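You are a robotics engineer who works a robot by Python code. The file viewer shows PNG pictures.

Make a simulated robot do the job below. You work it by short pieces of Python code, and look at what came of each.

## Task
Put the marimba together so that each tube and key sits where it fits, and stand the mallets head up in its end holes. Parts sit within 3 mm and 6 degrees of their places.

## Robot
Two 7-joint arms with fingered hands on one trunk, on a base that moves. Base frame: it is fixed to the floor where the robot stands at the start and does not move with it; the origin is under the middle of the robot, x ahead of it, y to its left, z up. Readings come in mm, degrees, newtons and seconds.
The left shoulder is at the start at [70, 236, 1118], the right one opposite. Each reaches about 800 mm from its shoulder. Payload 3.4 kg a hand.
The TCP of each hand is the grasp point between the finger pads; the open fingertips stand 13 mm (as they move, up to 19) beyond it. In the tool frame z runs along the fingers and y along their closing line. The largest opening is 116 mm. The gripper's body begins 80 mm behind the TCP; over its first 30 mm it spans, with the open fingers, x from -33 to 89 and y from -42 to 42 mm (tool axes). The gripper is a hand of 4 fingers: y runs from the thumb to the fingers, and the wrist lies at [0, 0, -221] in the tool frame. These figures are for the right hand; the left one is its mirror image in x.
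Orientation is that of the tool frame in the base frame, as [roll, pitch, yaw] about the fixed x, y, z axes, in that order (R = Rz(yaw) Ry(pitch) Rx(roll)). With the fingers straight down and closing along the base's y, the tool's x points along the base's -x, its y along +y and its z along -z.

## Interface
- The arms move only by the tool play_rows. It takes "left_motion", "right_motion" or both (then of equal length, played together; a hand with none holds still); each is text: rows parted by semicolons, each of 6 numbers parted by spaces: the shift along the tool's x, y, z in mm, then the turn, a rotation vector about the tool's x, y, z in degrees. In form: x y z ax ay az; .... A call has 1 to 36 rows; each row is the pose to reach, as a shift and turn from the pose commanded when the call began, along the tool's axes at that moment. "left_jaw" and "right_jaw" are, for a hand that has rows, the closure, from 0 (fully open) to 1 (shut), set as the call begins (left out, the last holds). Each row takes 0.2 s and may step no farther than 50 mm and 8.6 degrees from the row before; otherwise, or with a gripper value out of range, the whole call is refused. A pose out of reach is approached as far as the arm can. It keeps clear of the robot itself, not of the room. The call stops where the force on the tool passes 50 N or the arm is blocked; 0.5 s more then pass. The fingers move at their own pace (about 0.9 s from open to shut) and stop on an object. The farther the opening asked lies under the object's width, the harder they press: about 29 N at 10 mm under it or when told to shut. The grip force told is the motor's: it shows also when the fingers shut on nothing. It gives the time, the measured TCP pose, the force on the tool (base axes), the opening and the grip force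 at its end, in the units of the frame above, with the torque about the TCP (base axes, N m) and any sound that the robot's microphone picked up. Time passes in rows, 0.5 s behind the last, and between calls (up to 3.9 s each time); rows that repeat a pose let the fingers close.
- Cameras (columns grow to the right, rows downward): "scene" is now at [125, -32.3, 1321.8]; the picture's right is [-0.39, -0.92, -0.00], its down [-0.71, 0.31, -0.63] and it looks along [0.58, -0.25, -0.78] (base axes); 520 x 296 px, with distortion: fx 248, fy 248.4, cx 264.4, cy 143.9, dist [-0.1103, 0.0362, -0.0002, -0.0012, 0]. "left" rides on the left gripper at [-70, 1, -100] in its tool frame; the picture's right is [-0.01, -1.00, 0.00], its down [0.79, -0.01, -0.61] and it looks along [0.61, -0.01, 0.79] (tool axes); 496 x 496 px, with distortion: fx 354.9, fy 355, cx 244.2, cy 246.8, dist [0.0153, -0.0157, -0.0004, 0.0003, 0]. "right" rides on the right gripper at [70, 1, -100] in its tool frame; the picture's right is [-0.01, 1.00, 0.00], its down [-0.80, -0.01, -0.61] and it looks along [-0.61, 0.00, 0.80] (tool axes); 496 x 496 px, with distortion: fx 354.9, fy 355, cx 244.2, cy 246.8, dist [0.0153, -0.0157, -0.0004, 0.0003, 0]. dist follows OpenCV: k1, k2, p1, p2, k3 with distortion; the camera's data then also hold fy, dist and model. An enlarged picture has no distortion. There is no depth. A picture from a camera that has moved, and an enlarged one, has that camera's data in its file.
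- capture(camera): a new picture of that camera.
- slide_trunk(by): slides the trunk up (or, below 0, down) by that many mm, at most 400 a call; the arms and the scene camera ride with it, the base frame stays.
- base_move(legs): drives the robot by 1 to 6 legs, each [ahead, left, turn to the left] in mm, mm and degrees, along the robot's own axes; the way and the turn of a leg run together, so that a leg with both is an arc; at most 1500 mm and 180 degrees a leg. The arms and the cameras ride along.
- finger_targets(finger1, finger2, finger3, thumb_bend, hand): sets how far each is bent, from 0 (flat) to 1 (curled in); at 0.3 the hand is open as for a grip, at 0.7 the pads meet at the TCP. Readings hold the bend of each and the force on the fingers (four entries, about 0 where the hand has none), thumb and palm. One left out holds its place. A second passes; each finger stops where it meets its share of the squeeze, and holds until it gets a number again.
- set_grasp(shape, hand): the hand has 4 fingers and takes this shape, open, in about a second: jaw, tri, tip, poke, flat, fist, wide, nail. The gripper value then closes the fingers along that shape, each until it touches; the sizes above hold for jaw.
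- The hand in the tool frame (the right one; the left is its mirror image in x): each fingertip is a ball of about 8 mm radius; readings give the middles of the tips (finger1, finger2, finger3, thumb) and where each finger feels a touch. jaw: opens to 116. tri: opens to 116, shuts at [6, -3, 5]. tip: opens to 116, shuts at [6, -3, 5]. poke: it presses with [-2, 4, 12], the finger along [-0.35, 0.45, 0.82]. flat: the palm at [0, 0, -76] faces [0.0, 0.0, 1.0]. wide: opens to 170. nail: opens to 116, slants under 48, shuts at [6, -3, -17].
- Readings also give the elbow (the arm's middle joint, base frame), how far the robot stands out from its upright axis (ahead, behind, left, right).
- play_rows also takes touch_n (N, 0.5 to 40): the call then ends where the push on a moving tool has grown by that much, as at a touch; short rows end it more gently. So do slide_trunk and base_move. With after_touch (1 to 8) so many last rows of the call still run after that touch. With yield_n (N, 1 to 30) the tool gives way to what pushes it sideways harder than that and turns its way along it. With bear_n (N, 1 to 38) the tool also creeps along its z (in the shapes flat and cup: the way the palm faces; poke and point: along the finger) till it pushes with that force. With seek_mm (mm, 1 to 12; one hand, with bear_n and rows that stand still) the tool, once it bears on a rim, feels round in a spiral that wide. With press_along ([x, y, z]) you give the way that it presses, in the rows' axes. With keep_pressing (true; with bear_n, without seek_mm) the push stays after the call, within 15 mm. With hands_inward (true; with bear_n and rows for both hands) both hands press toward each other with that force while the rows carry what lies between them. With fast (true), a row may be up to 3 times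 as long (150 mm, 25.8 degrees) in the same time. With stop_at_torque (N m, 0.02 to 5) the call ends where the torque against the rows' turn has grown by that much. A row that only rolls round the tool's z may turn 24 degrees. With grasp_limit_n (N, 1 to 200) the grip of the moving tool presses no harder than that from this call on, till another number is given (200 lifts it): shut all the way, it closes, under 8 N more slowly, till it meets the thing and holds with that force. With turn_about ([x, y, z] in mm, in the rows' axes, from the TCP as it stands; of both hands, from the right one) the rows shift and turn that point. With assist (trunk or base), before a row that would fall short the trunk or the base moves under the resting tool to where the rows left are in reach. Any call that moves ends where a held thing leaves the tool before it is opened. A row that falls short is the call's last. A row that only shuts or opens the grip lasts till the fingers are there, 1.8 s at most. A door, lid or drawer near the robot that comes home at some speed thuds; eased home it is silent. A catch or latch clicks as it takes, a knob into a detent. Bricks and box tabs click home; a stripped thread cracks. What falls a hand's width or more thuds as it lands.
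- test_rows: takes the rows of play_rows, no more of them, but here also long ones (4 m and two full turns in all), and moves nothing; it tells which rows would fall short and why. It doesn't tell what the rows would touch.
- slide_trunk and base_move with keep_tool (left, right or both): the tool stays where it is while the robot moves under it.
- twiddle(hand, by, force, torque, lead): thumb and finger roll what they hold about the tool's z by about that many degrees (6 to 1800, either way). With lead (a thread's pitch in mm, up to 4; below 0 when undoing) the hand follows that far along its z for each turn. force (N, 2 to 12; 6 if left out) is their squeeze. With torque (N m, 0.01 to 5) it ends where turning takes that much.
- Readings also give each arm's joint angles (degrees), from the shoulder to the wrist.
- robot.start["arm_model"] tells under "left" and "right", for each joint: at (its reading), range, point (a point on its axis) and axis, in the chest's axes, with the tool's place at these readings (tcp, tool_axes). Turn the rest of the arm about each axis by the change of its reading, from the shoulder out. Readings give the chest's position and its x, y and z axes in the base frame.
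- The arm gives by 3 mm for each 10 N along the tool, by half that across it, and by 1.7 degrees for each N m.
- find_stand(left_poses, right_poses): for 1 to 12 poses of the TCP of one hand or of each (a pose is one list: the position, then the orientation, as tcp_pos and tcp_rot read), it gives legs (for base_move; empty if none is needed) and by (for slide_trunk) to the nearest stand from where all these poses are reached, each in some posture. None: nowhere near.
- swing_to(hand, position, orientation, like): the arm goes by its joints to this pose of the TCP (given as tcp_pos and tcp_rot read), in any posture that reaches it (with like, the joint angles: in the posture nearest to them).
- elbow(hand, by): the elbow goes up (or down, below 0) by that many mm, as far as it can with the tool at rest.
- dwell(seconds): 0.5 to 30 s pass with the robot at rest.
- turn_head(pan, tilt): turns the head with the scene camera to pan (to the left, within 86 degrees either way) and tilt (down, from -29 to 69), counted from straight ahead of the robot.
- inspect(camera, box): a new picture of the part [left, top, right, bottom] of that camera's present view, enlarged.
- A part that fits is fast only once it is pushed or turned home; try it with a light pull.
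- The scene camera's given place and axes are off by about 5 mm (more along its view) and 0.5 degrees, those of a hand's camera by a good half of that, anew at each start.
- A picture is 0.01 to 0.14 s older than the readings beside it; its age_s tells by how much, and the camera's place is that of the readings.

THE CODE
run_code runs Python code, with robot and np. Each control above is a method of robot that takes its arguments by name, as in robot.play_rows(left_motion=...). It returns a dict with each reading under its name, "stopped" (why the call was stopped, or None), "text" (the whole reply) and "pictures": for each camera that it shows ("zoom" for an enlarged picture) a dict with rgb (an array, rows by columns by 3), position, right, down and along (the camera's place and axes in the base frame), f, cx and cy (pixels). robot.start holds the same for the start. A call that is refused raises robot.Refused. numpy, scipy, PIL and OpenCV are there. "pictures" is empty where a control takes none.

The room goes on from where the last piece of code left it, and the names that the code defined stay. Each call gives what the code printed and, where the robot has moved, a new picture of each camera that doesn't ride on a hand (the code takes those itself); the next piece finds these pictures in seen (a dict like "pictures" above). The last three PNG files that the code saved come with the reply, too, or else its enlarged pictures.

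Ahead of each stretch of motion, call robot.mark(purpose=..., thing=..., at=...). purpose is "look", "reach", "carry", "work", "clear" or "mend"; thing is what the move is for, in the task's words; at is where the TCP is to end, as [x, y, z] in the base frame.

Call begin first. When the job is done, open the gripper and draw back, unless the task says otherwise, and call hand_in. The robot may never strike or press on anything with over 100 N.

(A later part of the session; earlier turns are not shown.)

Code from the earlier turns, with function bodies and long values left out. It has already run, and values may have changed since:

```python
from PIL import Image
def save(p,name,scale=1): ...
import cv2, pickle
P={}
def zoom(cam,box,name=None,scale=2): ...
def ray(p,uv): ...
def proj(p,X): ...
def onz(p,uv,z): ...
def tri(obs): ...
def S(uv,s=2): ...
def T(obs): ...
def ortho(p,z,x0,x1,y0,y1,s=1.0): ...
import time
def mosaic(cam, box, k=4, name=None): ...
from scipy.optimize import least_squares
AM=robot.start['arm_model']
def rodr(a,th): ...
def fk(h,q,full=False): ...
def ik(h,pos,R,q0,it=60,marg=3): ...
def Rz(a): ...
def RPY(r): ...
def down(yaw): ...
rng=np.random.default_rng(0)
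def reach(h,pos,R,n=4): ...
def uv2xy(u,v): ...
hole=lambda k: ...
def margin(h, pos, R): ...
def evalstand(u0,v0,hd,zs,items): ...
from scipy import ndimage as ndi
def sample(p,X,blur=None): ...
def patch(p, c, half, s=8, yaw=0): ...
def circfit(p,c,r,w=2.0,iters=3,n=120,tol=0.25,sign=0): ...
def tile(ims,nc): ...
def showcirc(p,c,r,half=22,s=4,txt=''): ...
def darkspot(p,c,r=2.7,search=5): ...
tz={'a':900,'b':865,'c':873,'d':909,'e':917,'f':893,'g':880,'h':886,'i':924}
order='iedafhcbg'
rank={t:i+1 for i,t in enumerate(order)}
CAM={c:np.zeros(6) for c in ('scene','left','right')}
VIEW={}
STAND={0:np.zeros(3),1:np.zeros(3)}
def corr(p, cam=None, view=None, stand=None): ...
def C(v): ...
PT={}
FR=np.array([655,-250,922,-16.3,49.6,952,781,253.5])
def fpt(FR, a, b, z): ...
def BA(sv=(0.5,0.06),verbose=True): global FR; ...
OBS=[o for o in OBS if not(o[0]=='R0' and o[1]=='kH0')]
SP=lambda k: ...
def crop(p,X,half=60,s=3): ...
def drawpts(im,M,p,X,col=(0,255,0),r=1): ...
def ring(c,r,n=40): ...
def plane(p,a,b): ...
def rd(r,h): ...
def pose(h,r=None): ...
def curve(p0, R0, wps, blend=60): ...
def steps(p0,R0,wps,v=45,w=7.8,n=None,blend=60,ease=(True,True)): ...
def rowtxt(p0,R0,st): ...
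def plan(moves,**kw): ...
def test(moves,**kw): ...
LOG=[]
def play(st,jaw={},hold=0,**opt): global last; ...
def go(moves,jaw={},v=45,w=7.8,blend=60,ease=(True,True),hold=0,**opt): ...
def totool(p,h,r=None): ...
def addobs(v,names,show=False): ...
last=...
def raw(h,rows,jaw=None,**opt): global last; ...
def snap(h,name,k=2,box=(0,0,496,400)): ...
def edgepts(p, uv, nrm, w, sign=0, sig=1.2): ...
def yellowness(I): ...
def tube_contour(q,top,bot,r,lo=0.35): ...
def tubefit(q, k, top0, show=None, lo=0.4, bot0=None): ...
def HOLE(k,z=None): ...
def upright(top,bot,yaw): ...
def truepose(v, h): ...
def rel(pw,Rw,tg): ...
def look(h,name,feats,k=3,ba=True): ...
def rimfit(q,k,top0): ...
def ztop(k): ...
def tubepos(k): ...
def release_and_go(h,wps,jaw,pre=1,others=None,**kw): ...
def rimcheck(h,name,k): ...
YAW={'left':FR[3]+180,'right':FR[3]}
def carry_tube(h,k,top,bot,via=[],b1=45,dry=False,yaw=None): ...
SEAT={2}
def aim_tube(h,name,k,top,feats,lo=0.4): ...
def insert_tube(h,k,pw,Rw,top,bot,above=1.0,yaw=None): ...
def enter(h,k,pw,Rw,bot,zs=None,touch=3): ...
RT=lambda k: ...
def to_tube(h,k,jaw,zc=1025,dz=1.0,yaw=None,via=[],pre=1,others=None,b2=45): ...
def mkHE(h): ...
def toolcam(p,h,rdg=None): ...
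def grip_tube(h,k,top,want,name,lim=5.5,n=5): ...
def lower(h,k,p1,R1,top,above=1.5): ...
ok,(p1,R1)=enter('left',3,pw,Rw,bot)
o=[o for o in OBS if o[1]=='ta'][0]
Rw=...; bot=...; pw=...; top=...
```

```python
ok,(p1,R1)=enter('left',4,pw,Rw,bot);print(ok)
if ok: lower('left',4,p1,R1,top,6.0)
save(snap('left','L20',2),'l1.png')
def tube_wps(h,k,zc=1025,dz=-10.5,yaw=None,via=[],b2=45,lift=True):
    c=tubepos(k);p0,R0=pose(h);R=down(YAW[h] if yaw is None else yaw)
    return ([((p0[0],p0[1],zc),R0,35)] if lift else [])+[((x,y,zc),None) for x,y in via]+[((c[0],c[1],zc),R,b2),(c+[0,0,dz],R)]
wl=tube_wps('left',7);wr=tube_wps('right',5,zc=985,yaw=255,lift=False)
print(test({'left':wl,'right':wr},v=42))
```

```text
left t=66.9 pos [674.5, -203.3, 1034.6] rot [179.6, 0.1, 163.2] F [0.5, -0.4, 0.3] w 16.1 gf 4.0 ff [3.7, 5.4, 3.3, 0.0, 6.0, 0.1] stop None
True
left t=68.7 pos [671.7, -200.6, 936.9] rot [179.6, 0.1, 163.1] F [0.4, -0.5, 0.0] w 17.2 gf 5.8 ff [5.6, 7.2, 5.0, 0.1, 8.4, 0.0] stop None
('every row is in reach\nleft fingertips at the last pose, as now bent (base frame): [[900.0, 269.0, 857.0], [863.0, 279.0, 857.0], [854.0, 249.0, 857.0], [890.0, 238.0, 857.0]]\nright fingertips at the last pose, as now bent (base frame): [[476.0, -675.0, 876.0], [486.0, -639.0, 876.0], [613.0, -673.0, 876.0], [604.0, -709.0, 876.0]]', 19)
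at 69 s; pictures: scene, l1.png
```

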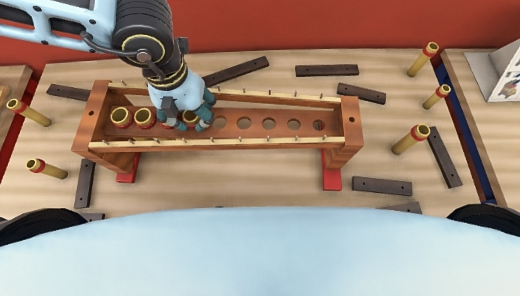

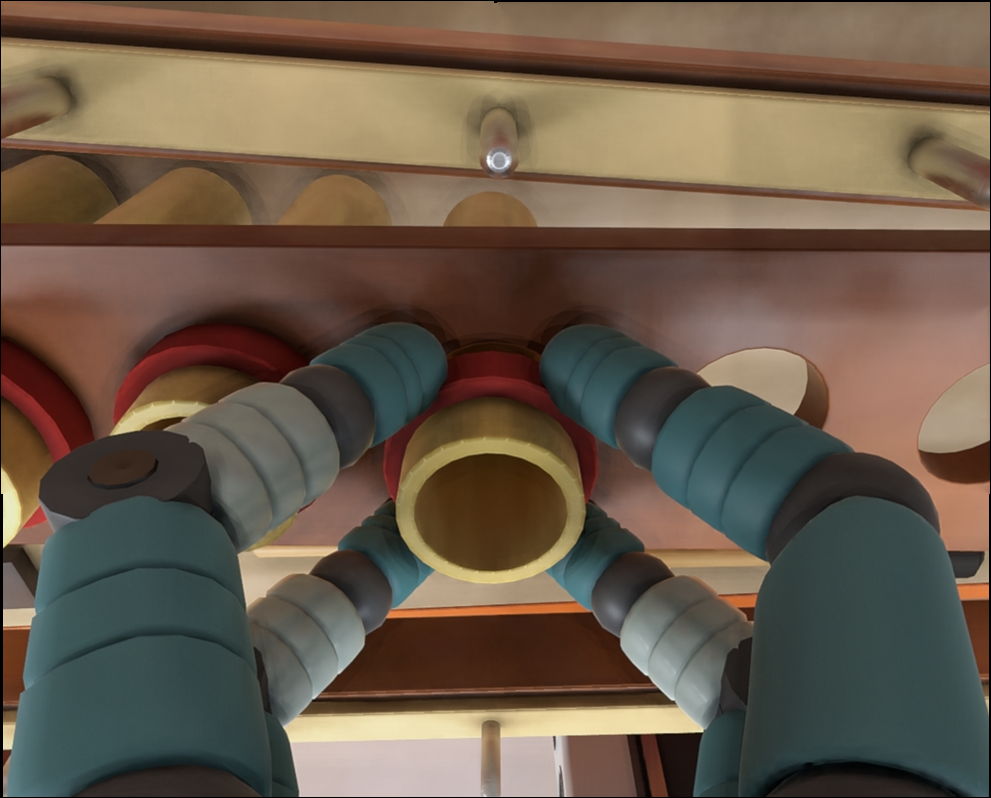

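```python
SEAT.add(4)
robot.mark(purpose='reach',thing='tube 5 and tube 7',at=(tubepos(5)-[0,0,12]).round().tolist())
st=plan({'left':wl,'right':wr},v=42);st={h:[pose(h)]*2+s for h,s in st.items()}
st['right']=steps(*pose('right'),wr,v=42,n=len(st['left']))
play(st,{'left':0.74,'right':0.62})
topL,botL=rimcheck('left','L21',7);save(P['L21'],'l0.png',0.7)
topR,botR=rimcheck('right','R2',5)
print(last['right_joint angles'],last['right_elbow'])
```

```text
left t=74.2 n=21 pos [877.1 257.6 861. ] rot [180.0, 0.0, 163.5] err [-0.7  0.1 -0.8] 0.1deg F [0.1, 0.0, -0.2] w 31.5 gf 0.1 stop None
right t=74.2 n=21 pos [ 546.6 -674.   881.5] rot [179.9, -0.2, -104.9] err [1.5 0.8 1.9] 0.2deg F [0.9, -0.9, 0.0] w 42.6 gf 0.0 stop None
  >> ["left joints allow a turn about the tool's z of: [50.0, -310.0]", "right joints allow a turn about the tool's z of: [130.0, -210.0]"]
  tube in hand: rim [ -1.    0.6 -11.1] q 1.00 foot [-0.3  0.8 98.9] dr 0.09 inliers 58
  tube in hand: rim [ 3.5 -0.8 -9.1] q 1.00 foot [  2.3  -1.  118.9] dr 0.14 inliers 54
[11.6, 97.1, -30.1, 131.1, -97.1, 71.7, 40.6] [275.2, -772.8, 1201.5]
at 74 s; pictures: scene, l0.png, l1.png
```

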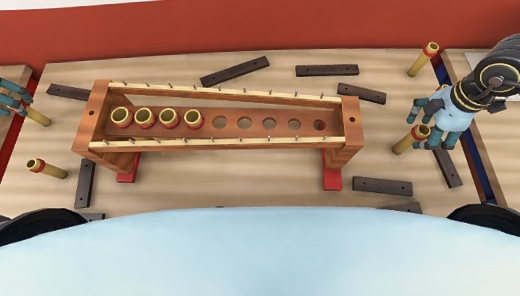

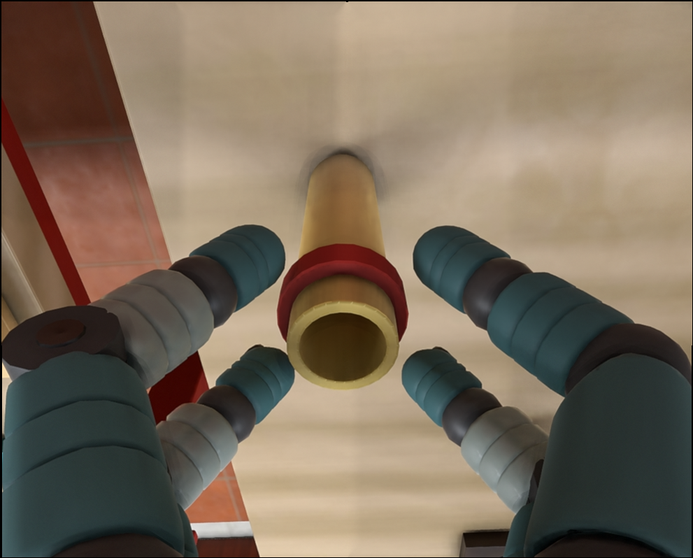

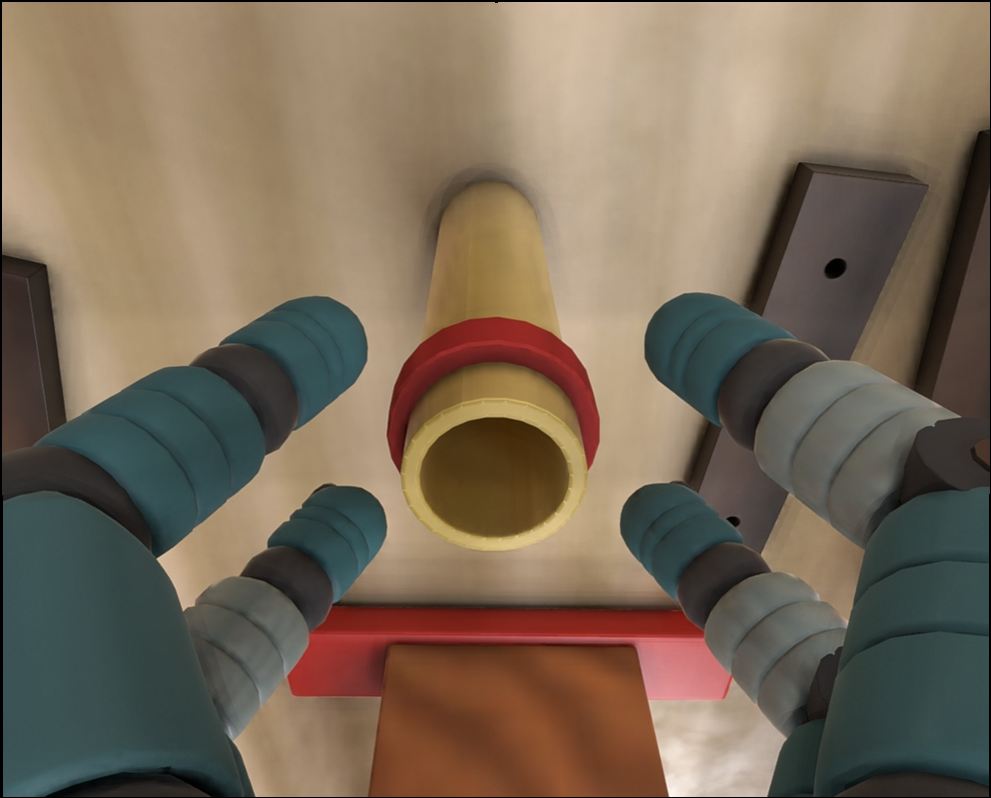

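```python
addobs('R2',['tf','kE1']);BA(sv=(0.7,0.12),verbose=False);print(CAM)
def tiparcs(p,h,wd):
    q=toolcam(p,h);out=[]
    I=p['rgb'].astype(np.float32);teal=(I[...,1]+I[...,2]-2*I[...,0])/(I.sum(2)+20)
    for x in (-19,19):
        for sg in (1,-1):
            X=np.array([x,sg*(wd/2+8),4.8]);uv=proj(q,X);rp=7.5*q['f']/((X-q['position'])@q['along'])
            d=uv-proj(q,X+[0,sg*8,-18]);a0=np.arctan2(d[1],d[0])
            pts=[]
            for a in a0+np.radians(np.linspace(-75,75,21)):
                s=np.arange(0.2*rp,1.8*rp,0.25);Q=uv+s[:,None]*[np.cos(a),np.sin(a)]
                v=ndi.map_coordinates(teal,[Q[:,1],Q[:,0]],order=1);j=np.where(v<0.08)[0]
                if len(j) and j[0]>0: pts.append(Q[j[0]])
            out.append((X,np.array(pts)))
    return q,out
def tipres(q,arcs,dc,dz,rv,dy=0):
    e=[]
    for X,pts in arcs:
        X=X+[0,np.sign(X[1])*dy,dz]
        for uv in pts:
            o,d=ray(q,uv);v=X-(o+dc);e.append(np.linalg.norm(v-d*(v@d))-rv)
    return np.array(e)
for v,h,wd in (('L2','left',46.3),('L3','left',46.3),('L17','left',36.6),('L21','left',31.5),('R2','right',42.6)):
    q,arcs=tiparcs(P[v],h,wd)
    s=least_squares(lambda x:tipres(q,arcs,x[:3],0,7.4,x[3]),np.zeros(4),loss='soft_l1',f_scale=0.2)
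    with np.printoptions(precision=2): print(v,s.x,np.abs(s.fun).mean().round(2),len(s.fun))
```

```text
R2 tf d [ 0.9 -3.2  0. ] r 11.83 q 1.00 
R2 kE1 d [ 1.2 -3.1  0. ] r 3.11 q 1.00 
{'scene': array([-0.5, -0.9, -1.1,  0.1, -0.2,  0.6]), 'left': array([-0.5, -1.3, -6.7, -0. ,  0.1,  0. ]), 'right': array([-2.9,  1. ,  0.4, -0.1,  0.1,  0.1])}
L2 [-1.3   0.94 -1.57  0.34] 0.16 84
L3 [-1.2   0.9  -1.1   0.25] 0.17 84
L17 [ 0.24  0.72  2.27 -0.6 ] 0.27 84
L21 [ 0.87  0.85  4.08 -1.18] 0.41 84
R2 [-0.07 -1.04  0.37  0.86] 0.25 84
at 74 s; pictures: none, as the robot has not moved
```

```python
P['L2']['read']={'left_fingertips':[[-17.8,31.1,5.6],[19.2,30.6,5.3],[18.8,-30.4,5.3],[-19.5,-32.1,5.1]],'left_tcp_pos':[791.0,134.9,968.3],'left_tcp_rot':[180,.2,163.9]}
for v,h,wd in (('L2','left',46.3),('L3','left',46.3),('L8','left',37.4),('L13','left',32.4),('L17','left',36.6),('L21','left',31.5),('R2','right',42.6)):
    q,arcs=tiparcs(P[v],h,wd);ft=np.array(P[v]['read'][h+'_fingertips'])
    s=least_squares(lambda x:tipres(q,arcs,x[:3],0,x[3],0),[0,0,0,7.4],loss='soft_l1',f_scale=0.2)
    with np.printoptions(precision=2): print(v,s.x,np.abs(s.fun).mean().round(2),'tips |y|,z',abs(ft[:,1]).mean().round(1),wd/2+8,ft[:,2].mean().round(1))
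ims=[]
for v,h,wd in (('L21','left',31.5),('R2','right',42.6)):
    q,arcs=tiparcs(P[v],h,wd);im=P[v]['rgb'].copy()
    for X,pts in arcs:
        for e in pts: cv2.circle(im,tuple(int(round(x)) for x in e),1,(255,0,0),-1)
        cv2.circle(im,tuple(int(round(x)) for x in proj(q,X)),2,(0,255,0),-1)
    ims.append(im[260:600,220:780])
Image.fromarray(tile(ims,2)).save('t.png')
```

```text
L2 [-0.8   0.88 -0.85  7.31] 0.18 tips |y|,z 31.0 31.15 5.3
L3 [-0.88  0.86 -0.72  7.3 ] 0.18 tips |y|,z 31.0 31.15 5.3
L8 [-0.47  0.68  1.5   7.48] 0.34 tips |y|,z 26.8 26.7 4.4
L13 [-1.86  0.77 -0.67  8.01] 0.21 tips |y|,z 23.6 24.2 4.7
L17 [-0.44  0.75  1.78  7.86] 0.3 tips |y|,z 26.0 26.3 4.3
L21 [-0.9   0.97  1.92  8.04] 0.56 tips |y|,z 23.2 23.75 4.0
R2 [-1.07 -1.02  1.59  6.91] 0.34 tips |y|,z 30.0 29.3 5.0
at 74 s; pictures: t.png
```

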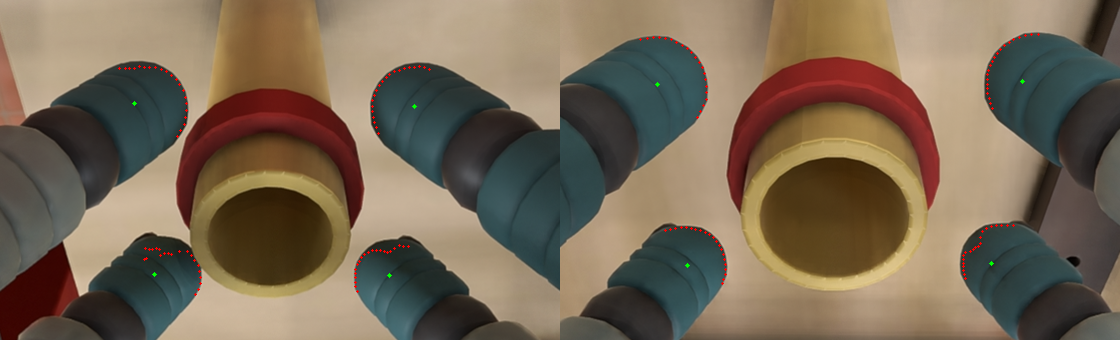

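```python
import inspect as _i
CP={'scene':(np.zeros(6),np.array([4,4,6,.4,.4,.4])),'left':(np.array([-1.35,-0.4,-6.1,0,0,0]),np.array([.2,.6,.8,.22,.22,.22])),'right':(np.array([-3.9,0.5,0,0,0,0]),np.array([.3,1.2,1.5,.22,.22,.22]))}
def BA(sv=(0.7,0.12),verbose=True):
    global FR
    views=sorted({o[0] for o in OBS});names=sorted({o[1] for o in OBS if o[1][0] not in 'hepq'})
    stands=[s for s in STAND if s!=1]
    x0=np.r_[np.concatenate([CAM[c] for c in CAM]),FR,np.concatenate([STAND[s] for s in stands]),np.concatenate([VIEW.get(v,np.zeros(6)) for v in views]),np.concatenate([PT[n] for n in names])]
    byv={v:[o for o in OBS if o[0]==v] for v in views};nf=len(FR)
    def unpack(x):
        cams={c:x[6*i:6*i+6] for i,c in enumerate(CAM)};fr=x[18:18+nf];i=18+nf
        st={1:np.zeros(3)}
        for s in stands: st[s]=x[i:i+3];i+=3
        vw={}
        for v in views: vw[v]=x[i:i+6];i+=6
        pt={n:x[i+3*j:i+3*j+3] for j,n in enumerate(names)}
        return cams,fr,st,vw,pt
    cache={}
    def res(x,split=False):
        cams,fr,st,vw,pt=unpack(x);out=[];d={}
        for v in views:
            XX=np.array([pt[o[1]] if o[1] in pt else FEAT(o[1],fr) for o in byv[v]]) if (cache.get(('x',v)) or [None])[0]!=(kx:=fr.tobytes()+b''.join(pt[o[1]].tobytes() for o in byv[v] if o[1] in pt)) else cache['x',v][1]
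            cache['x',v]=(kx,XX)
            key=np.r_[cams[P[v]['cam']],vw[v],st[P[v]['stand']]].tobytes()+kx
            if cache.get(v,(None,))[0]!=key:
                q=corr(P[v],cams[P[v]['cam']],vw[v],st[P[v]['stand']])
                cache[v]=(key,(np.atleast_2d(proj(q,XX))-np.array([o[2] for o in byv[v]]))/q['f']*1000/np.array([o[3] for o in byv[v]])[:,None]/0.4)
            e=cache[v][1];d[v]=e*0.4;out.append(e.ravel());out.append(vw[v]/np.repeat(sv,3))
        for c in cams: out.append((cams[c]-CP[c][0])/CP[c][1])
        for s in stands: out.append(st[s]/[3,3,.3])
        out.append([(pt[n][2]-fr[6])/0.1 for n in names if n[0]=='k'])
        out.append([(pt[n][2]-(fr[6]+153.7-9*(rank[n[1]]-1)))/0.3 for n in names if n[0]=='t'])
        out.append([(fr[4]-50)/0.05])
        if nf>8: out.append((fr[8:]-FR0[8:])/3)
        return d if split else np.concatenate(out)
    s=least_squares(res,x0,loss='soft_l1',f_scale=2,x_scale='jac',max_nfev=15)
    cams,FR,st,vw,pt=unpack(s.x);CAM.update(cams);STAND.update(st);VIEW.update(vw);PT.update(pt)
    if verbose:
        with np.printoptions(precision=2):
            print('cams',CAM);print('frame',FR);print('stand',STAND)
            if verbose>1:
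                for v,e in res(s.x,True).items(): print(v,'rms mrad',np.sqrt((e**2).mean()).round(2),'max',abs(e).max().round(2),vw[v])
def FEAT(n,fr=None):
    fr=FR if fr is None else fr
    if n[0]=='h': return fpt(fr,0,(5-int(n[1]))*fr[4],fr[2])
    if n[0]=='e': return fpt(fr,0,fr[7]*(1 if n=='eL' else -1),fr[5])
t0=time.time();BA(verbose=2);print(time.time()-t0)
mkHE('right')
topL,botL=tubefit(toolcam(P['L21'],'left'),7,topL);topR,botR=tubefit(toolcam(P['R2'],'right'),5,topR)
```

```text
cams {'scene': array([-0.21, -0.42, -1.63,  0.14, -0.2 ,  0.59]), 'left': array([-1.31, -0.71, -6.55,  0.04,  0.11, -0.03]), 'right': array([-3.74,  0.9 ,  0.24, -0.16,  0.18,  0.03])}
frame [ 659.8  -248.96  920.39  -16.55   50.03  948.53  772.13  258.25]
stand {0: array([ 0.55, -0.1 , -0.02]), 1: array([0., 0., 0.])}
L1 rms mrad 0.13 max 0.36 [ 0.83  0.14 -0.05 -0.07 -0.04 -0.01]
L10 rms mrad 0.09 max 0.15 [-0.12 -1.06  0.25 -0.05 -0.02  0.06]
L11 rms mrad 0.07 max 0.13 [ 0.01  0.1  -0.01  0.01  0.06  0.05]
L13 rms mrad 0.06 max 0.07 [ 0.33  1.01 -0.39  0.06 -0.07 -0.11]
L15 rms mrad 0.36 max 0.62 [-0.23  0.02 -0.11  0.02  0.02 -0.08]
L19 rms mrad 0.25 max 0.41 [-0.17 -1.05 -0.21 -0.05 -0.    0.02]
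L2 rms mrad 0.08 max 0.18 [-0.09  0.53 -0.15  0.02 -0.02  0.03]
L3 rms mrad 0.05 max 0.08 [-0.49 -0.42  0.17  0.05  0.01 -0.02]
L4 rms mrad 0.02 max 0.03 [-0.15 -0.    0.17  0.01  0.04  0.01]
L5 rms mrad 0.26 max 0.55 [ 0.75  0.28  0.31 -0.01 -0.   -0.01]
L6 rms mrad 0.14 max 0.26 [-0.16 -0.39  0.04 -0.    0.02  0.09]
R0 rms mrad 0.06 max 0.15 [ 0.27 -0.06 -1.06  0.05 -0.   -0.03]
R1 rms mrad 0.09 max 0.2 [-0.13  0.41  1.16  0.01 -0.07  0.01]
R2 rms mrad 0.04 max 0.04 [-0.55  0.24 -0.01 -0.03 -0.02  0.04]
S0 rms mrad 0.12 max 0.48 [-0.24  0.05 -0.11  0.02  0.   -0.01]
S1 rms mrad 0.08 max 0.17 [ 0.21  0.02 -0.04  0.   -0.   -0.01]
S2 rms mrad 0.05 max 0.1 [ 0.02 -0.02  0.07  0.01 -0.01 -0.01]
S3 rms mrad 0.01 max 0.01 [ 0.04 -0.01  0.02 -0.   -0.01 -0.  ]
1.7196943759918213
  tube in hand: rim [ -1.9   1.4 -11.2] q 1.00 foot [-1.3  1.5 98.8] dr 0.09 inliers 58
  tube in hand: rim [ 2.  -1.8 -9.3] q 1.00 foot [  0.6  -2.  118.7] dr 0.14 inliers 54
at 74 s; pictures: none, as the robot has not moved
```

```python
def rows(rs): return '; '.join(' '.join(f'{x:.2f}' for x in np.r_[rw,np.zeros(6-len(rw))]) for rw in rs)
def raw2(R,jaw={},**opt):
    global last
    a={h+'_motion':rows(rs) for h,rs in R.items()};a.update({h+'_jaw':float(j) for h,j in jaw.items()})
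    r=robot.play_rows(**a,**opt);last=r;LOG.append({k:v for k,v in r.items() if k!='pictures'})
    for h in R: print(f"{h} t={r['t']} pos",r[h+'_tcp_pos'],'rot',r[h+'_tcp_rot'],'F',r[h+'_force'],'w',r[h+'_grip_width'],'gf',r[h+'_gripper_force'],'ff',r[h+'_finger forces'],'stop',r['stopped'],'\n   tips',r[h+'_fingertips'],r.get(h+'_touch'))
    extra=[l for l in r['text'].split('\n') if not l.startswith(('t:','left_','right_','trunk','robot x','stands','chest','head')) and 'joints allow' not in l]
    if extra: print('  >>',extra)
    return r
raw2({'left':[topL-np.array([0.2,-0.2,-12.3])]*5,'right':[topR-np.array([0,0,-12.3])]*5},{'left':1,'right':1},grasp_limit_n=6)
snap('left','L22',2);topL,botL=tubefit(toolcam(P['L22'],'left'),7,[0,0,-12.3]);save(P['L22'],'l0.png',0.7)
snap('right','R3',2);topR,botR=tubefit(toolcam(P['R3'],'right'),5,[0,0,-12.3]);save(P['R3'],'l1.png',0.7)
carry_tube('right',5,topR,botR,dry=True)
```

```text
left t=75.8 pos [879.4, 256.9, 859.5] rot [180.0, -0.1, 163.5] F [-0.3, 0.2, 0.2] w 12.9 gf 5.8 ff [4.7, 5.7, 4.8, 0.0, 5.5, 0.0] stop None 
   tips [[-18.9, 11.6, 3.6], [18.6, 10.4, 3.2], [18.9, -13.2, 4.0], [-19.3, -15.0, 4.3]] [[-14.0, 8.3, 4.0], [13.7, 6.6, 4.7], [14.3, -10.6, 3.9], [-14.2, -10.1, 3.4]]
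right t=75.8 pos [545.8, -677.2, 879.4] rot [179.9, -0.1, -104.9] F [-0.4, -0.2, 0.0] w 15.4 gf 6.6 ff [6.0, 6.2, 6.2, 0.0, 5.6, 0.0] stop None 
   tips [[18.7, 15.3, 5.2], [-18.2, 16.3, 5.5], [-18.8, -15.3, 4.1], [18.8, -13.8, 3.7]] [[15.2, 10.5, 5.5], [-14.3, 12.4, 4.3], [-14.7, -10.2, 5.3], [15.0, -9.2, 4.2]]
  tube in hand: rim [ -0.4  -1.5 -12.8] q 1.00 foot [ 0.4 -0.1 97.2] dr 0.18 inliers 51
  tube in hand: rim [  1.    0.6 -13.5] q 1.00 foot [ -0.6  -2.5 114.5] dr 0.17 inliers 54
('every row is in reach\nright fingertips at the last pose, as now bent (base frame): [[672.0, -268.0, 1041.0], [636.0, -258.0, 1041.0], [645.0, -228.0, 1041.0], [681.0, -240.0, 1042.0]]', 20)
at 76 s; pictures: scene, l0.png, l1.png
```

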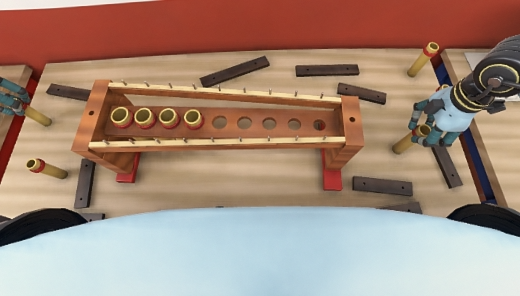

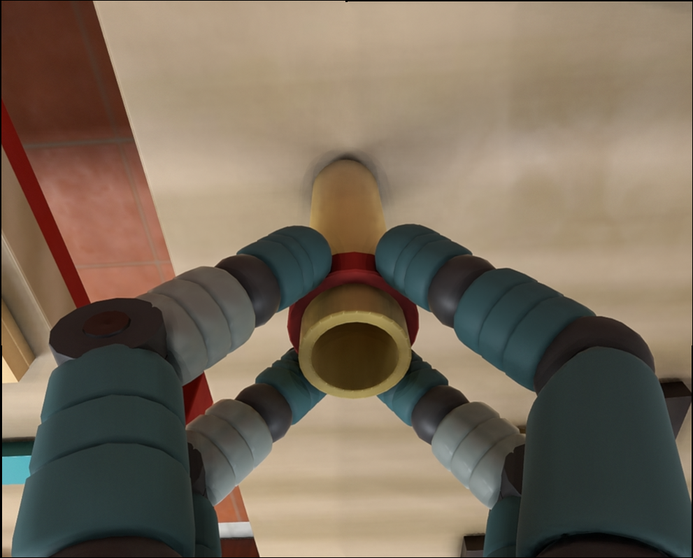

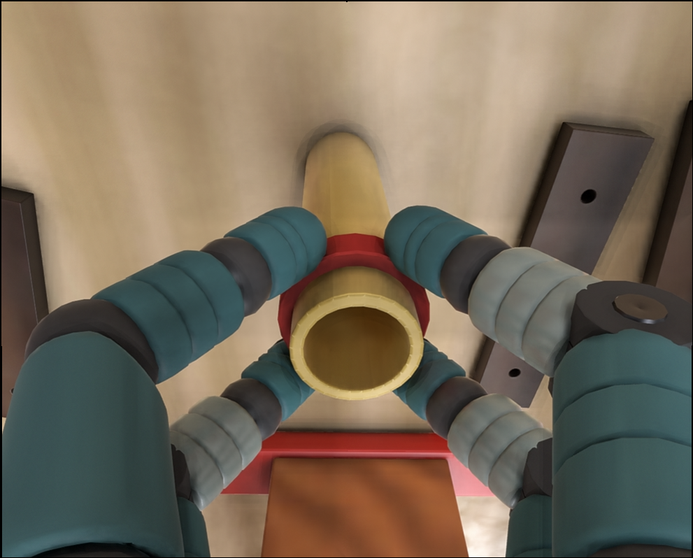

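```python
carry_tube('right',5,topR,botR,b1=50)
pw,Rw,topR,botR=aim_tube('right','R4',5,topR,['h6','h7','h8'],lo=0.45)
print(last['right_joint angles'],last['right_elbow'])
```

```text
right t=81.9 n=20 pos [ 658.6 -248.4 1045.8] rot [178.5, -0.9, -16.8] err [-0.5  0.1 -1.1] 0.3deg F [0.0, 0.2, -0.2] w 13.8 gf 6.1 stop None
  >> ["right joints allow a turn about the tool's z of: [190.0, -180.0]"]
R4 h6 d [-0.9 -0.4  0. ] r 15.07 q 0.99 
R4 h7 d [-1.  -0.7  0. ] r 14.35 q 0.99 
R4 h8 d [-1.1 -1.1  0. ] r 13.67 q 0.71 
  tube in hand: rim [  1.5  -0.4 -13.6] q 1.00 foot [ -0.8   0.9 114.4] dr 0.06 inliers 51
foot - hole [-1.2 -3.  11.3] rim - hole [  0.5   1.4 139.2]
[111.3, 0.1, -91.9, 95.0, -69.8, 87.9, 6.6] [573.6, -536.4, 1277.7]
at 82 s; pictures: scene, t.png, l1.png
```

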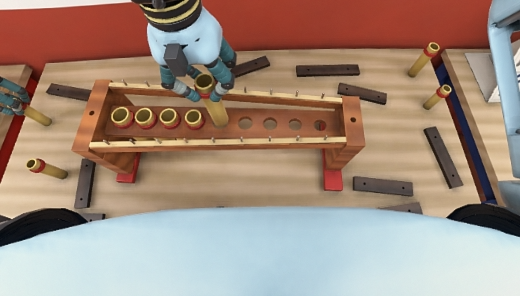

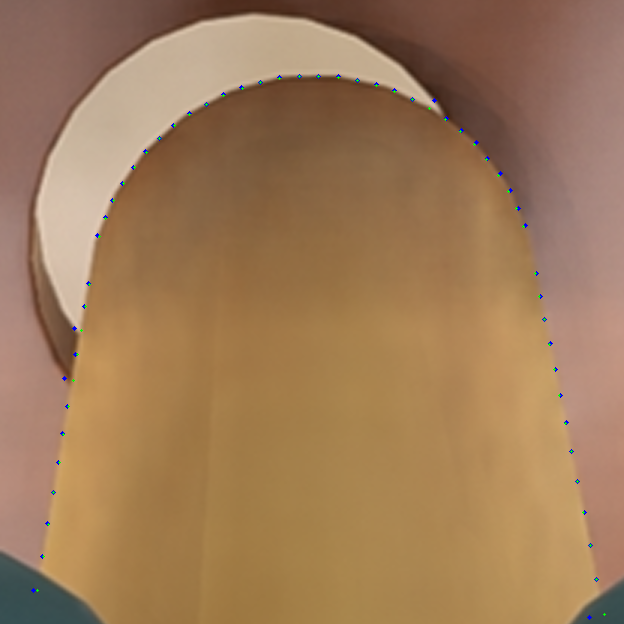

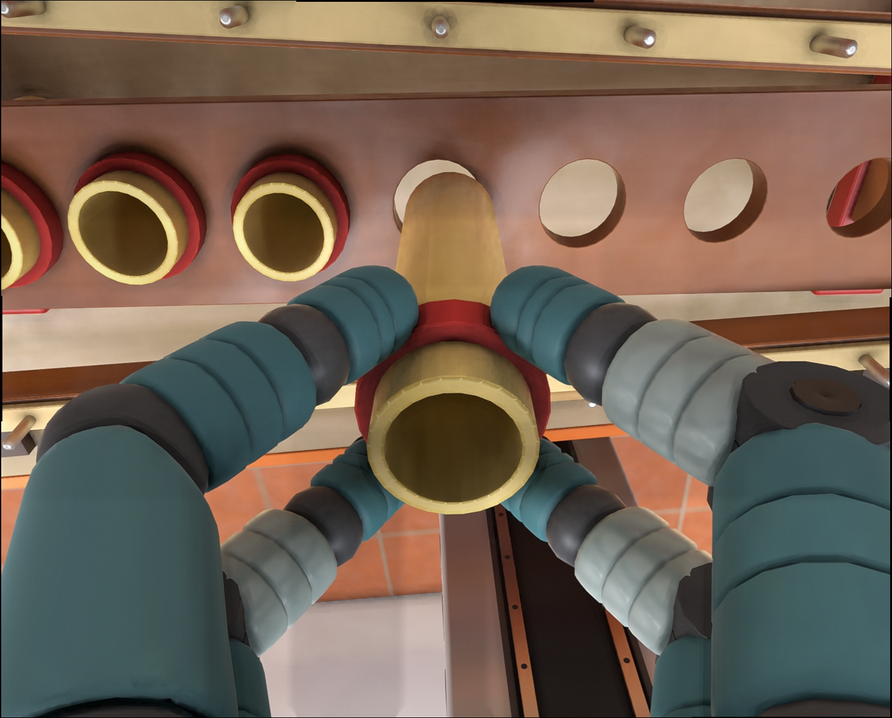

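```python
ok,(p1,R1)=enter('right',5,pw,Rw,botR);print(ok)
if ok: lower('right',5,p1,R1,topR,6.5)
save(snap('right','R5',2),'l1.png')
for y in (343,300,270,250):
    wr=tube_wps('right',6,yaw=y);print(y,test({'right':wr},v=42))
```

```text
right t=83.9 pos [660.9, -245.7, 1023.4] rot [178.5, -0.9, -16.9] F [-0.5, 0.7, -0.3] w 14.2 gf 5.8 ff [6.1, 6.4, 7.4, 0.0, 6.4, 0.0] stop None
True
right t=85.7 pos [659.7, -248.0, 934.6] rot [178.5, -1.0, -16.9] F [0.7, -0.3, 0.0] w 14.4 gf 5.8 ff [6.4, 6.6, 7.0, 0.1, 7.3, 0.0] stop None
343 ('every row is in reach\nright fingertips at the last pose, as now bent (base frame): [[780.0, -858.0, 864.0], [743.0, -847.0, 865.0], [752.0, -818.0, 865.0], [787.0, -830.0, 865.0]]', 22)
300 ('every row is in reach\nright fingertips at the last pose, as now bent (base frame): [[762.0, -862.0, 864.0], [743.0, -829.0, 865.0], [769.0, -814.0, 865.0], [787.0, -846.0, 864.0]]', 22)
270 ('every row is in reach\nright fingertips at the last pose, as now bent (base frame): [[751.0, -857.0, 864.0], [751.0, -819.0, 865.0], [781.0, -819.0, 865.0], [780.0, -856.0, 864.0]]', 22)
250 ('every row is in reach\nright fingertips at the last pose, as now bent (base frame): [[745.0, -851.0, 865.0], [758.0, -815.0, 865.0], [786.0, -825.0, 865.0], [773.0, -860.0, 864.0]]', 23)
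at 86 s; pictures: scene, l1.png
```

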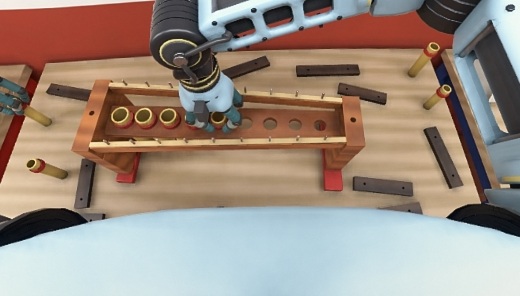

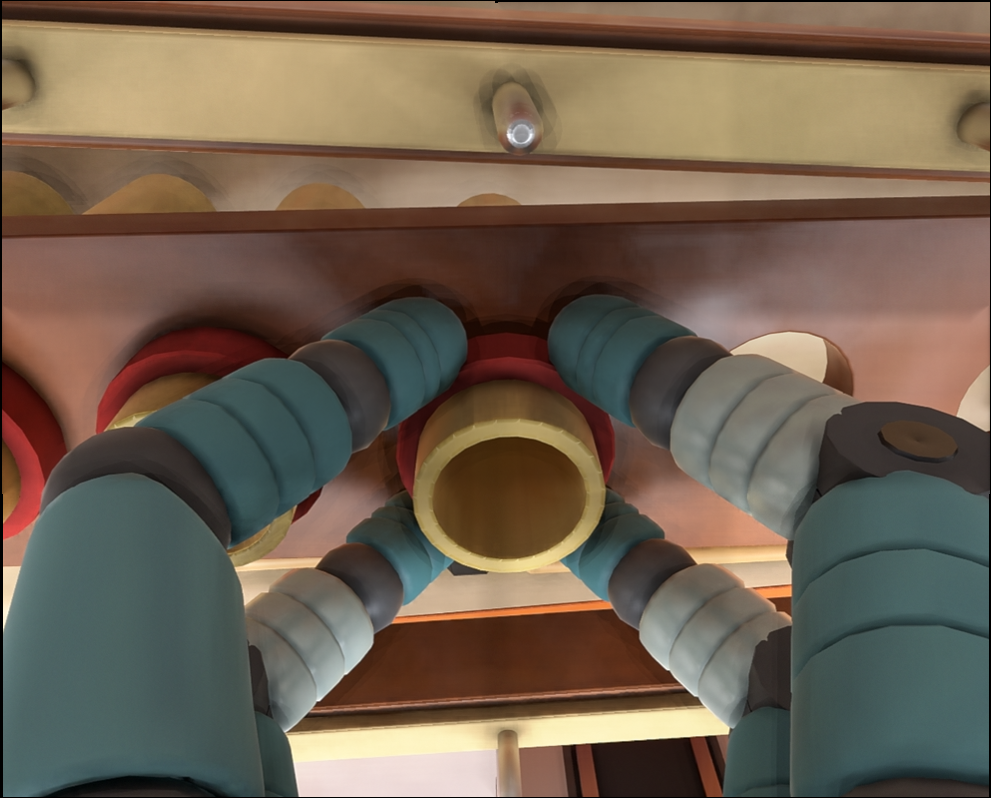

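```python
SEAT.add(5)
def carry_wps(h,k,top,bot,b1=50,yaw=None):
    bot=np.array([top[0]+0.7*(bot[0]-top[0]),top[1]+0.3*(bot[1]-top[1]),bot[2]])
    Rt=upright(top,bot,YAW[h] if yaw is None else yaw);tgt=HOLE(k)+[0,0,12]-Rt@bot
    p0,R0=pose(h);zc=968+bot[2]+18
    return [((p0[0],p0[1],zc),R0,b1),((tgt[0],tgt[1],zc),Rt,25),(tgt,Rt)]
def swap(hr,wr,jaw,hc,wc,pre=2):
    # hr lets go and leaves, hc carries
    a=steps(*pose(hr),wr,v=44);b=steps(*pose(hc),wc,v=44);n=max(len(a)+pre,len(b))
    st={hr:[pose(hr)]*pre+steps(*pose(hr),wr,v=44,n=n-pre),hc:steps(*pose(hc),wc,v=44,n=n)}
    dmin=min(np.linalg.norm(x[0]-y[0]) for x,y in zip(st[hr],st[hc]))
    t=robot.test_rows(**{h+'_motion':rowtxt(*pose(h),s) for h,s in st.items()})['text']
    print('n',n,'least distance',round(dmin),t.split('\n')[0])
    if not t.startswith('every row') or dmin<280: print(t);return False
    play(st,{hr:jaw});return True
wr=tube_wps('right',6,yaw=290);wl=carry_wps('left',7,topL,botL)
robot.mark(purpose='carry',thing='tube 7',at=(HOLE(7)+[0,0,15]).round().tolist())
if swap('right',wr,0.73,'left',wl):
    topR,botR=rimcheck('right','R6',6);save(P['R6'],'l0.png',0.7)
    pw,Rw,topL,botL=aim_tube('left','L23',7,topL,['h6','h8','h9','eR'],lo=0.5)
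```

```text
n 23 least distance 536 left hand would fall short: row 20, 21, 22, 23 (row 20: joint 1, 2 at its end (1 is at the shoulder); short by 30.0 mm and 0.0 degrees; the last pose is in reach with the trunk moved by -250.0 mm; with assist the robot looks for a place from which the rows are in reach)
left hand would fall short: row 20, 21, 22, 23 (row 20: joint 1, 2 at its end (1 is at the shoulder); short by 30.0 mm and 0.0 degrees; the last pose is in reach with the trunk moved by -250.0 mm; with assist the robot looks for a place from which the rows are in reach)
left fingertips at the last pose, as now bent (base frame): [[654.0, -338.0, 1024.0], [617.0, -328.0, 1024.0], [610.0, -353.0, 1024.0], [646.0, -364.0, 1024.0]]
right fingertips at the last pose, as now bent (base frame): [[758.0, -861.0, 864.0], [745.0, -825.0, 865.0], [773.0, -815.0, 865.0], [785.0, -850.0, 864.0]]
at 86 s; pictures: scene
```

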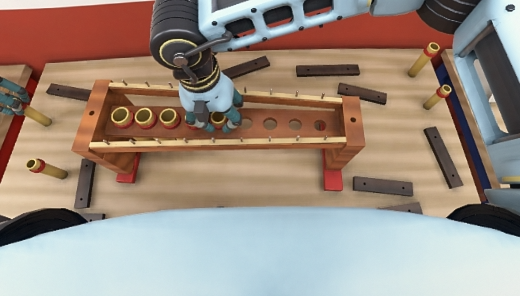

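```python
def chest(r=None):
    r=r or last;return np.array(r['chest position'],float),np.array(r['chest axes'],float)
cp,ca=chest();print(cp,ca,last['left_joint angles'],last['left_elbow'])
Rc=Rz(last['robot x, y, heading'][2])
def tochest(p,R): return Rc.T@(np.array(p,float)-chest()[0]),Rc.T@R
print(fk('left',last['left_joint angles'])[0],tochest(*pose('left'))[0])
for l in LOG:
    if 'left_tcp_pos' in l and l['left_tcp_pos'][1]<0: print(l['t'],l['left_tcp_pos'],l['left_joint angles'],l['left_elbow'])
def manifold(h,p,R,n=60):
    rg=np.array(AM[h]['range']);out=[]
    pc,Rcc=tochest(p,R)
    for i in range(n):
        q,e=ik(h,pc,Rcc,rg[:,0]+rng.random(7)*(rg[:,1]-rg[:,0]),marg=1)
        if e<1: out.append((Rc@fk(h,q,True)[2][3]+chest()[0],q,np.minimum(q-rg[:,0],rg[:,1]-q).min()))
    out.sort(key=lambda a:a[0][2]);return out
for k,z in ((7,1080),(7,935),(8,935)):
    print('hole',k,z)
    m=manifold('left',HOLE(k,z),down(163.4))
    for e,q,mg in m[::max(1,len(m)//10)]: print('  ',e.round(),q.round(),round(mg))
```

```text
[ 312.9 -255.8 1179.2] [[ 1.  -0.2 -0. ]
 [ 0.2  1.  -0. ]
 [ 0.   0.   1. ]] [-64.9, 115.8, 18.6, 52.1, -47.4, 62.0, -122.5] [618.2, 162.0, 1209.1]
[ 424.4  636.9 -316.6] [ 427.1  636.3 -319.1]
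17.6 [701.1, -106.0, 1085.3] [142.7, 68.4, -118.6, 128.7, -62.8, 95.1, -35.5] [576.8, 173.3, 1262.5]
19.5 [702.7, -104.3, 1058.3] [139.7, 70.5, -120.2, 131.6, -67.4, 92.4, -35.0] [582.2, 176.8, 1252.7]
21.4 [701.3, -102.8, 941.0] [120.3, 72.9, -124.7, 136.5, -89.1, 79.6, -31.5] [588.1, 179.6, 1212.7]
30.5 [717.9, -58.1, 1097.2] [136.7, 76.7, -111.0, 125.6, -67.0, 104.1, -43.0] [564.3, 191.7, 1237.1]
32.1 [717.5, -56.1, 1086.3] [135.5, 77.9, -111.3, 127.0, -68.7, 103.5, -42.5] [559.9, 193.2, 1229.4]
33.7 [720.1, -57.6, 1073.2] [133.6, 78.2, -112.1, 127.5, -70.7, 101.7, -42.8] [563.9, 192.4, 1226.5]
36.0 [718.5, -56.7, 942.8] [116.9, 82.4, -120.5, 133.2, -90.5, 85.3, -42.4] [556.5, 200.1, 1191.6]
47.7 [687.7, -153.6, 1078.2] [120.8, 61.4, -97.5, 130.7, -67.2, 95.6, -23.0] [619.9, 143.7, 1258.5]
49.5 [684.6, -152.6, 1053.4] [118.1, 62.2, -99.1, 133.1, -70.8, 93.0, -22.1] [618.4, 145.8, 1252.6]
51.5 [685.5, -152.0, 943.2] [107.5, 62.6, -112.1, 136.2, -90.2, 80.1, -20.1] [633.1, 143.5, 1217.8]
64.8 [674.9, -202.5, 1055.6] [-33.0, 137.7, 52.8, 128.9, -54.5, 73.0, -25.4] [606.4, 82.0, 1351.2]
66.9 [674.5, -203.3, 1034.6] [-37.4, 137.1, 53.5, 130.3, -59.0, 71.6, -22.8] [615.1, 84.5, 1339.3]
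68.7 [671.7, -200.6, 936.9] [-48.2, 142.1, 44.3, 132.9, -75.4, 57.7, -15.2] [649.1, 60.0, 1318.0]
hole 7 1080
   [ 708.  -77. 1177.] [ 87.  12. -65. 109. -85. 114.   5.] 1
   [ 708.  -77. 1177.] [ 87.  12. -65. 109. -84. 114.   5.] 1
   [ 708.  -77. 1179.] [ 87.  12. -66. 109. -84. 113.   5.] 2
   [ 708.  -76. 1179.] [ 87.  12. -66. 109. -84. 113.   5.] 2
   [ 709.  -72. 1190.] [ 90.  13. -68. 109. -82. 111.   5.] 4
   [ 686.  -45. 1293.] [115.  18. -90. 109. -65.  89.  -1.] 26
   [ 663.  -43. 1333.] [ 126.   17. -100.  109.  -57.   81.   -6.] 34
   [ 649.  -45. 1353.] [ 131.   16. -105.  109.  128.  -77.  171.] 1
   [ 647.  -45. 1355.] [ 132.   16. -105.  109.  128.  -77.  171.] 1
   [ 641.  -46. 1362.] [ 134.   15. -107.  109.  130.  -75.  169.] 3
   [ 639.  -47. 1364.] [ 135.   15. -108.  109.  131.  -75.  169.] 3
   [ 634.  -48. 1370.] [ 136.   14. -109.  109.  132.  -73.  168.] 4
   [ 633.  -48. 1371.] [ 137.   14. -110.  109.  133.  -73.  168.] 4
   [ 628.  -49. 1375.] [ 138.   14. -111.  109.  134.  -72.  167.] 5
hole 7 935
   [ 697.  -54. 1095.] [  70.   17.  -78.  114. -105.  103.    1.] 12
   [ 710.  -52. 1187.] [ 92.  18. -96. 114. -90.  84.   4.] 30
   [ 700.  -64. 1252.] [ 107.   14. -109.  114.  -80.   71.    3.] 30
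   [ 688.  -74. 1284.] [ 115.   12. -115.  114.  -74.   64.    1.] 30
   [ 647. -105. 1343.] [ 130.    3. -126.  114.  -57.   49.   -7.] 21
   [ 633. -114. 1356.] [ 134.   -0. -129.  114.  128.  -46.  169.] 3
   [ 632. -116. 1357.] [ 134.   -1. -129.  114.  129.  -45.  169.] 3
   [ 627. -119. 1361.] [ 135.   -1. -130.  114.  131.  -44.  168.] 4
hole 8 935
   [ 668. -112. 1050.] [  60.    3.  -70.  105. -116.  113.   -1.] 2
   [ 674. -109. 1060.] [  62.    4.  -72.  105. -114.  111.   -0.] 4
   [ 689. -104. 1092.] [  70.    6.  -78.  105. -107.  104.    3.] 11
   [ 691. -103. 1098.] [  72.    6.  -80.  105. -106.  102.    3.] 13
   [ 691. -103. 1099.] [  72.    6.  -80.  105. -105.  102.    3.] 13
   [ 696. -102. 1114.] [  75.    7.  -82.  105. -103.   99.    4.] 16
   [ 697. -101. 1117.] [  76.    7.  -83.  105. -102.   99.    4.] 16
   [ 700. -106. 1217.] [  99.    6. -101.  105.  -84.   78.    5.] 29
   [ 699. -107. 1222.] [ 100.    6. -102.  105.  -83.   77.    5.] 29
   [ 699. -107. 1224.] [ 101.    6. -103.  105.  -82.   76.    5.] 29
   [ 688. -115. 1260.] [ 109.    3. -109.  105.  -75.   69.    3.] 26
   [ 682. -119. 1273.] [ 112.    2. -111.  105.  -72.   66.    2.] 25
   [ 652. -138. 1319.] [ 124.   -3. -120.  105.  -59.   55.   -3.] 20
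   [ 646. -141. 1326.] [ 126.   -4. -121.  105.  -57.   53.   -5.] 19
   [ 615. -159. 1352.] [ 134.  -10. -127.  105.  136.  -46.  168.] 4
at 86 s; pictures: none, as the robot has not moved
```

```python
for l in LOG:
    if l['left_tcp_pos'][1]>0 and l['t']<76: print(l['t'],l['left_tcp_pos'],l['left_joint angles'],l['left_elbow'])
p0,R0=pose('left');end=HOLE(7,935)
def tst(h,wps,v=44):
    s=steps(*pose(h),wps,v=v)
    if len(s)>36: s=steps(*pose(h),wps,n=36,v=v)
    return robot.test_rows(**{h+'_motion':rowtxt(*pose(h),s)})['text'].split('\n')[0][:150],len(s)
for via in [(800,257),(760,257),(720,257),(780,300),(740,300),(700,300),(760,200),(700,200),(660,250),(800,340),(740,350)]:
    for z in (960,1083):
        w=[((p0[0],p0[1],930),R0,30),((via[0],via[1],z),R0,50)]+([((740,100,1083),R0)] if z<1000 else [])+wl[1:]+[(end,None)]
        print(via,z,tst('left',w))
```

```text
10.4 [791.0, 134.9, 968.3] [101.6, 96.9, -97.6, 105.0, -90.4, 93.8, -84.1] [495.3, 222.6, 1168.5]
11.7 [792.7, 140.4, 918.9] [96.2, 96.3, -101.6, 103.4, -91.8, 84.9, -86.0] [498.0, 223.2, 1166.3]
13.0 [794.4, 138.6, 916.2] [96.1, 96.1, -101.7, 103.3, -91.8, 84.5, -85.9] [499.6, 220.4, 1170.7]
25.9 [905.8, 9.4, 921.5] [108.0, 61.1, -121.2, 82.0, -79.1, 76.2, -75.6] [636.3, 140.9, 1211.7]
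27.4 [904.0, 10.0, 926.0] [108.5, 61.5, -121.0, 82.4, -79.2, 76.8, -75.5] [630.5, 139.3, 1213.1]
41.5 [861.6, 198.8, 911.6] [103.2, 82.8, -113.9, 75.6, -85.8, 79.6, -100.8] [557.1, 200.4, 1186.3]
43.0 [863.3, 198.1, 909.3] [102.9, 82.5, -114.1, 75.3, -85.6, 79.3, -100.8] [562.0, 197.5, 1185.8]
58.0 [725.4, 288.1, 889.1] [95.0, 111.1, -104.6, 91.1, -92.3, 80.1, -112.4] [428.4, 231.0, 1165.3]
59.4 [722.8, 288.8, 887.1] [94.8, 111.5, -104.9, 91.7, -92.4, 79.6, -112.2] [423.5, 230.9, 1165.0]
74.2 [877.1, 257.6, 861.0] [-64.8, 114.6, 20.5, 52.7, -49.8, 62.6, -121.7] [611.9, 162.0, 1206.7]
75.8 [879.4, 256.9, 859.5] [-66.3, 115.2, 21.1, 51.5, -48.8, 62.7, -122.3] [614.8, 163.3, 1207.4]
(800, 257) 960 ('left hand would fall short: row 16, 17, 18, 19, 20, 21, 22, 23, 24 (row 16: the arm would meet the other arm; short by 38.0 mm and 0.0 degrees; the la', 24)
(800, 257) 1083 ('left hand would fall short: row 17, 18, 19, 20, 21, 22, 23, 24, 25 (row 17: the arm would meet the other arm; short by 35.0 mm and 0.0 degrees; the la', 25)
(760, 257) 960 ('left hand would fall short: row 16, 17, 18, 19, 20, 21, 22, 23, 24 (row 16: the arm would meet the other arm; short by 32.0 mm and 0.0 degrees; the la', 24)
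(760, 257) 1083 ('left hand would fall short: row 17, 18, 19, 20, 21, 22, 23, 24, 25 (row 17: the arm would meet the other arm; short by 35.0 mm and 0.0 degrees; the la', 25)
(720, 257) 960 ('left hand would fall short: row 17, 18, 19, 20, 21, 22, 23, 24, 25 (row 17: the arm would meet the other arm; short by 35.0 mm and 0.0 degrees; the la', 25)
(720, 257) 1083 ('left hand would fall short: row 17, 18, 19, 20, 21, 22, 23, 24, 25 (row 17: the arm would meet the other arm; short by 32.0 mm and 0.0 degrees; the la', 25)
(780, 300) 960 ('left hand would fall short: row 17, 18, 19, 20, 21, 22, 23, 24, 25 (row 17: the arm would meet the other arm; short by 39.0 mm and 0.0 degrees; the la', 25)
(780, 300) 1083 ('left hand would fall short: row 18, 19, 20, 21, 22, 23, 24, 25, 26 (row 18: the arm would meet the other arm; short by 37.0 mm and 0.0 degrees; the la', 26)
(740, 300) 960 ('left hand would fall short: row 17, 18, 19, 20, 21, 22, 23, 24, 25 (row 17: the arm would meet the other arm; short by 29.0 mm and 0.0 degrees; the la', 25)
(740, 300) 1083 ('left hand would fall short: row 18, 19, 20, 21, 22, 23, 24, 25, 26 (row 18: the arm would meet the other arm; short by 35.0 mm and 0.0 degrees; the la', 26)
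(700, 300) 960 ('left hand would fall short: row 18, 19, 20, 21, 22, 23, 24, 25, 26 (row 18: the arm would meet the other arm; short by 31.0 mm and 0.0 degrees; the la', 26)
(700, 300) 1083 ('left hand would fall short: row 19, 20, 21, 22, 23, 24, 25, 26, 27 (row 19: the arm would meet the other arm; short by 40.0 mm and 0.0 degrees; the la', 27)
(760, 200) 960 ('left hand would fall short: row 16, 17, 18, 19, 20, 21, 22, 23, 24 (row 16: the arm would meet the other arm; short by 39.0 mm and 0.0 degrees; the la', 24)
(760, 200) 1083 ('left hand would fall short: row 16, 17, 18, 19, 20, 21, 22, 23, 24 (row 16: the arm would meet the other arm; short by 33.0 mm and 0.0 degrees; the la', 24)
(700, 200) 960 ('left hand would fall short: row 17, 18, 19, 20, 21, 22, 23, 24, 25 (row 17: the arm would meet the other arm; short by 39.0 mm and 0.0 degrees; the la', 25)
(700, 200) 1083 ('left hand would fall short: row 17, 18, 19, 20, 21, 22, 23, 24, 25 (row 17: the arm would meet the other arm; short by 42.0 mm and 0.0 degrees; the la', 25)
(660, 250) 960 ('left hand would fall short: row 18, 19, 20, 21, 22, 23, 24, 25, 26 (row 18: the arm would meet the other arm; short by 31.0 mm and 0.0 degrees; the la', 26)
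(660, 250) 1083 ('left hand would fall short: row 18, 19, 20, 21, 22, 23, 24, 25, 26 (row 18: the arm would meet the other arm; short by 31.0 mm and 0.0 degrees; the la', 26)
(800, 340) 960 ('left hand would fall short: row 17, 18, 19, 20, 21, 22, 23, 24, 25 (row 17: the arm would meet the other arm; short by 28.0 mm and 0.0 degrees; the la', 25)
(800, 340) 1083 ('left hand would fall short: row 19, 20, 21, 22, 23, 24, 25, 26, 27 (row 19: the arm would meet the other arm; short by 36.0 mm and 0.0 degrees; the la', 27)
(740, 350) 960 ('left hand would fall short: row 19, 20, 21, 22, 23, 24, 25, 26, 27 (row 19: the arm would meet the other arm; short by 37.0 mm and 0.0 degrees; the la', 27)
(740, 350) 1083 ('left hand would fall short: row 19, 20, 21, 22, 23, 24, 25, 26, 27 (row 19: the arm would meet the other arm; short by 30.0 mm and 0.0 degrees; the la', 27)
at 86 s; pictures: scene
```

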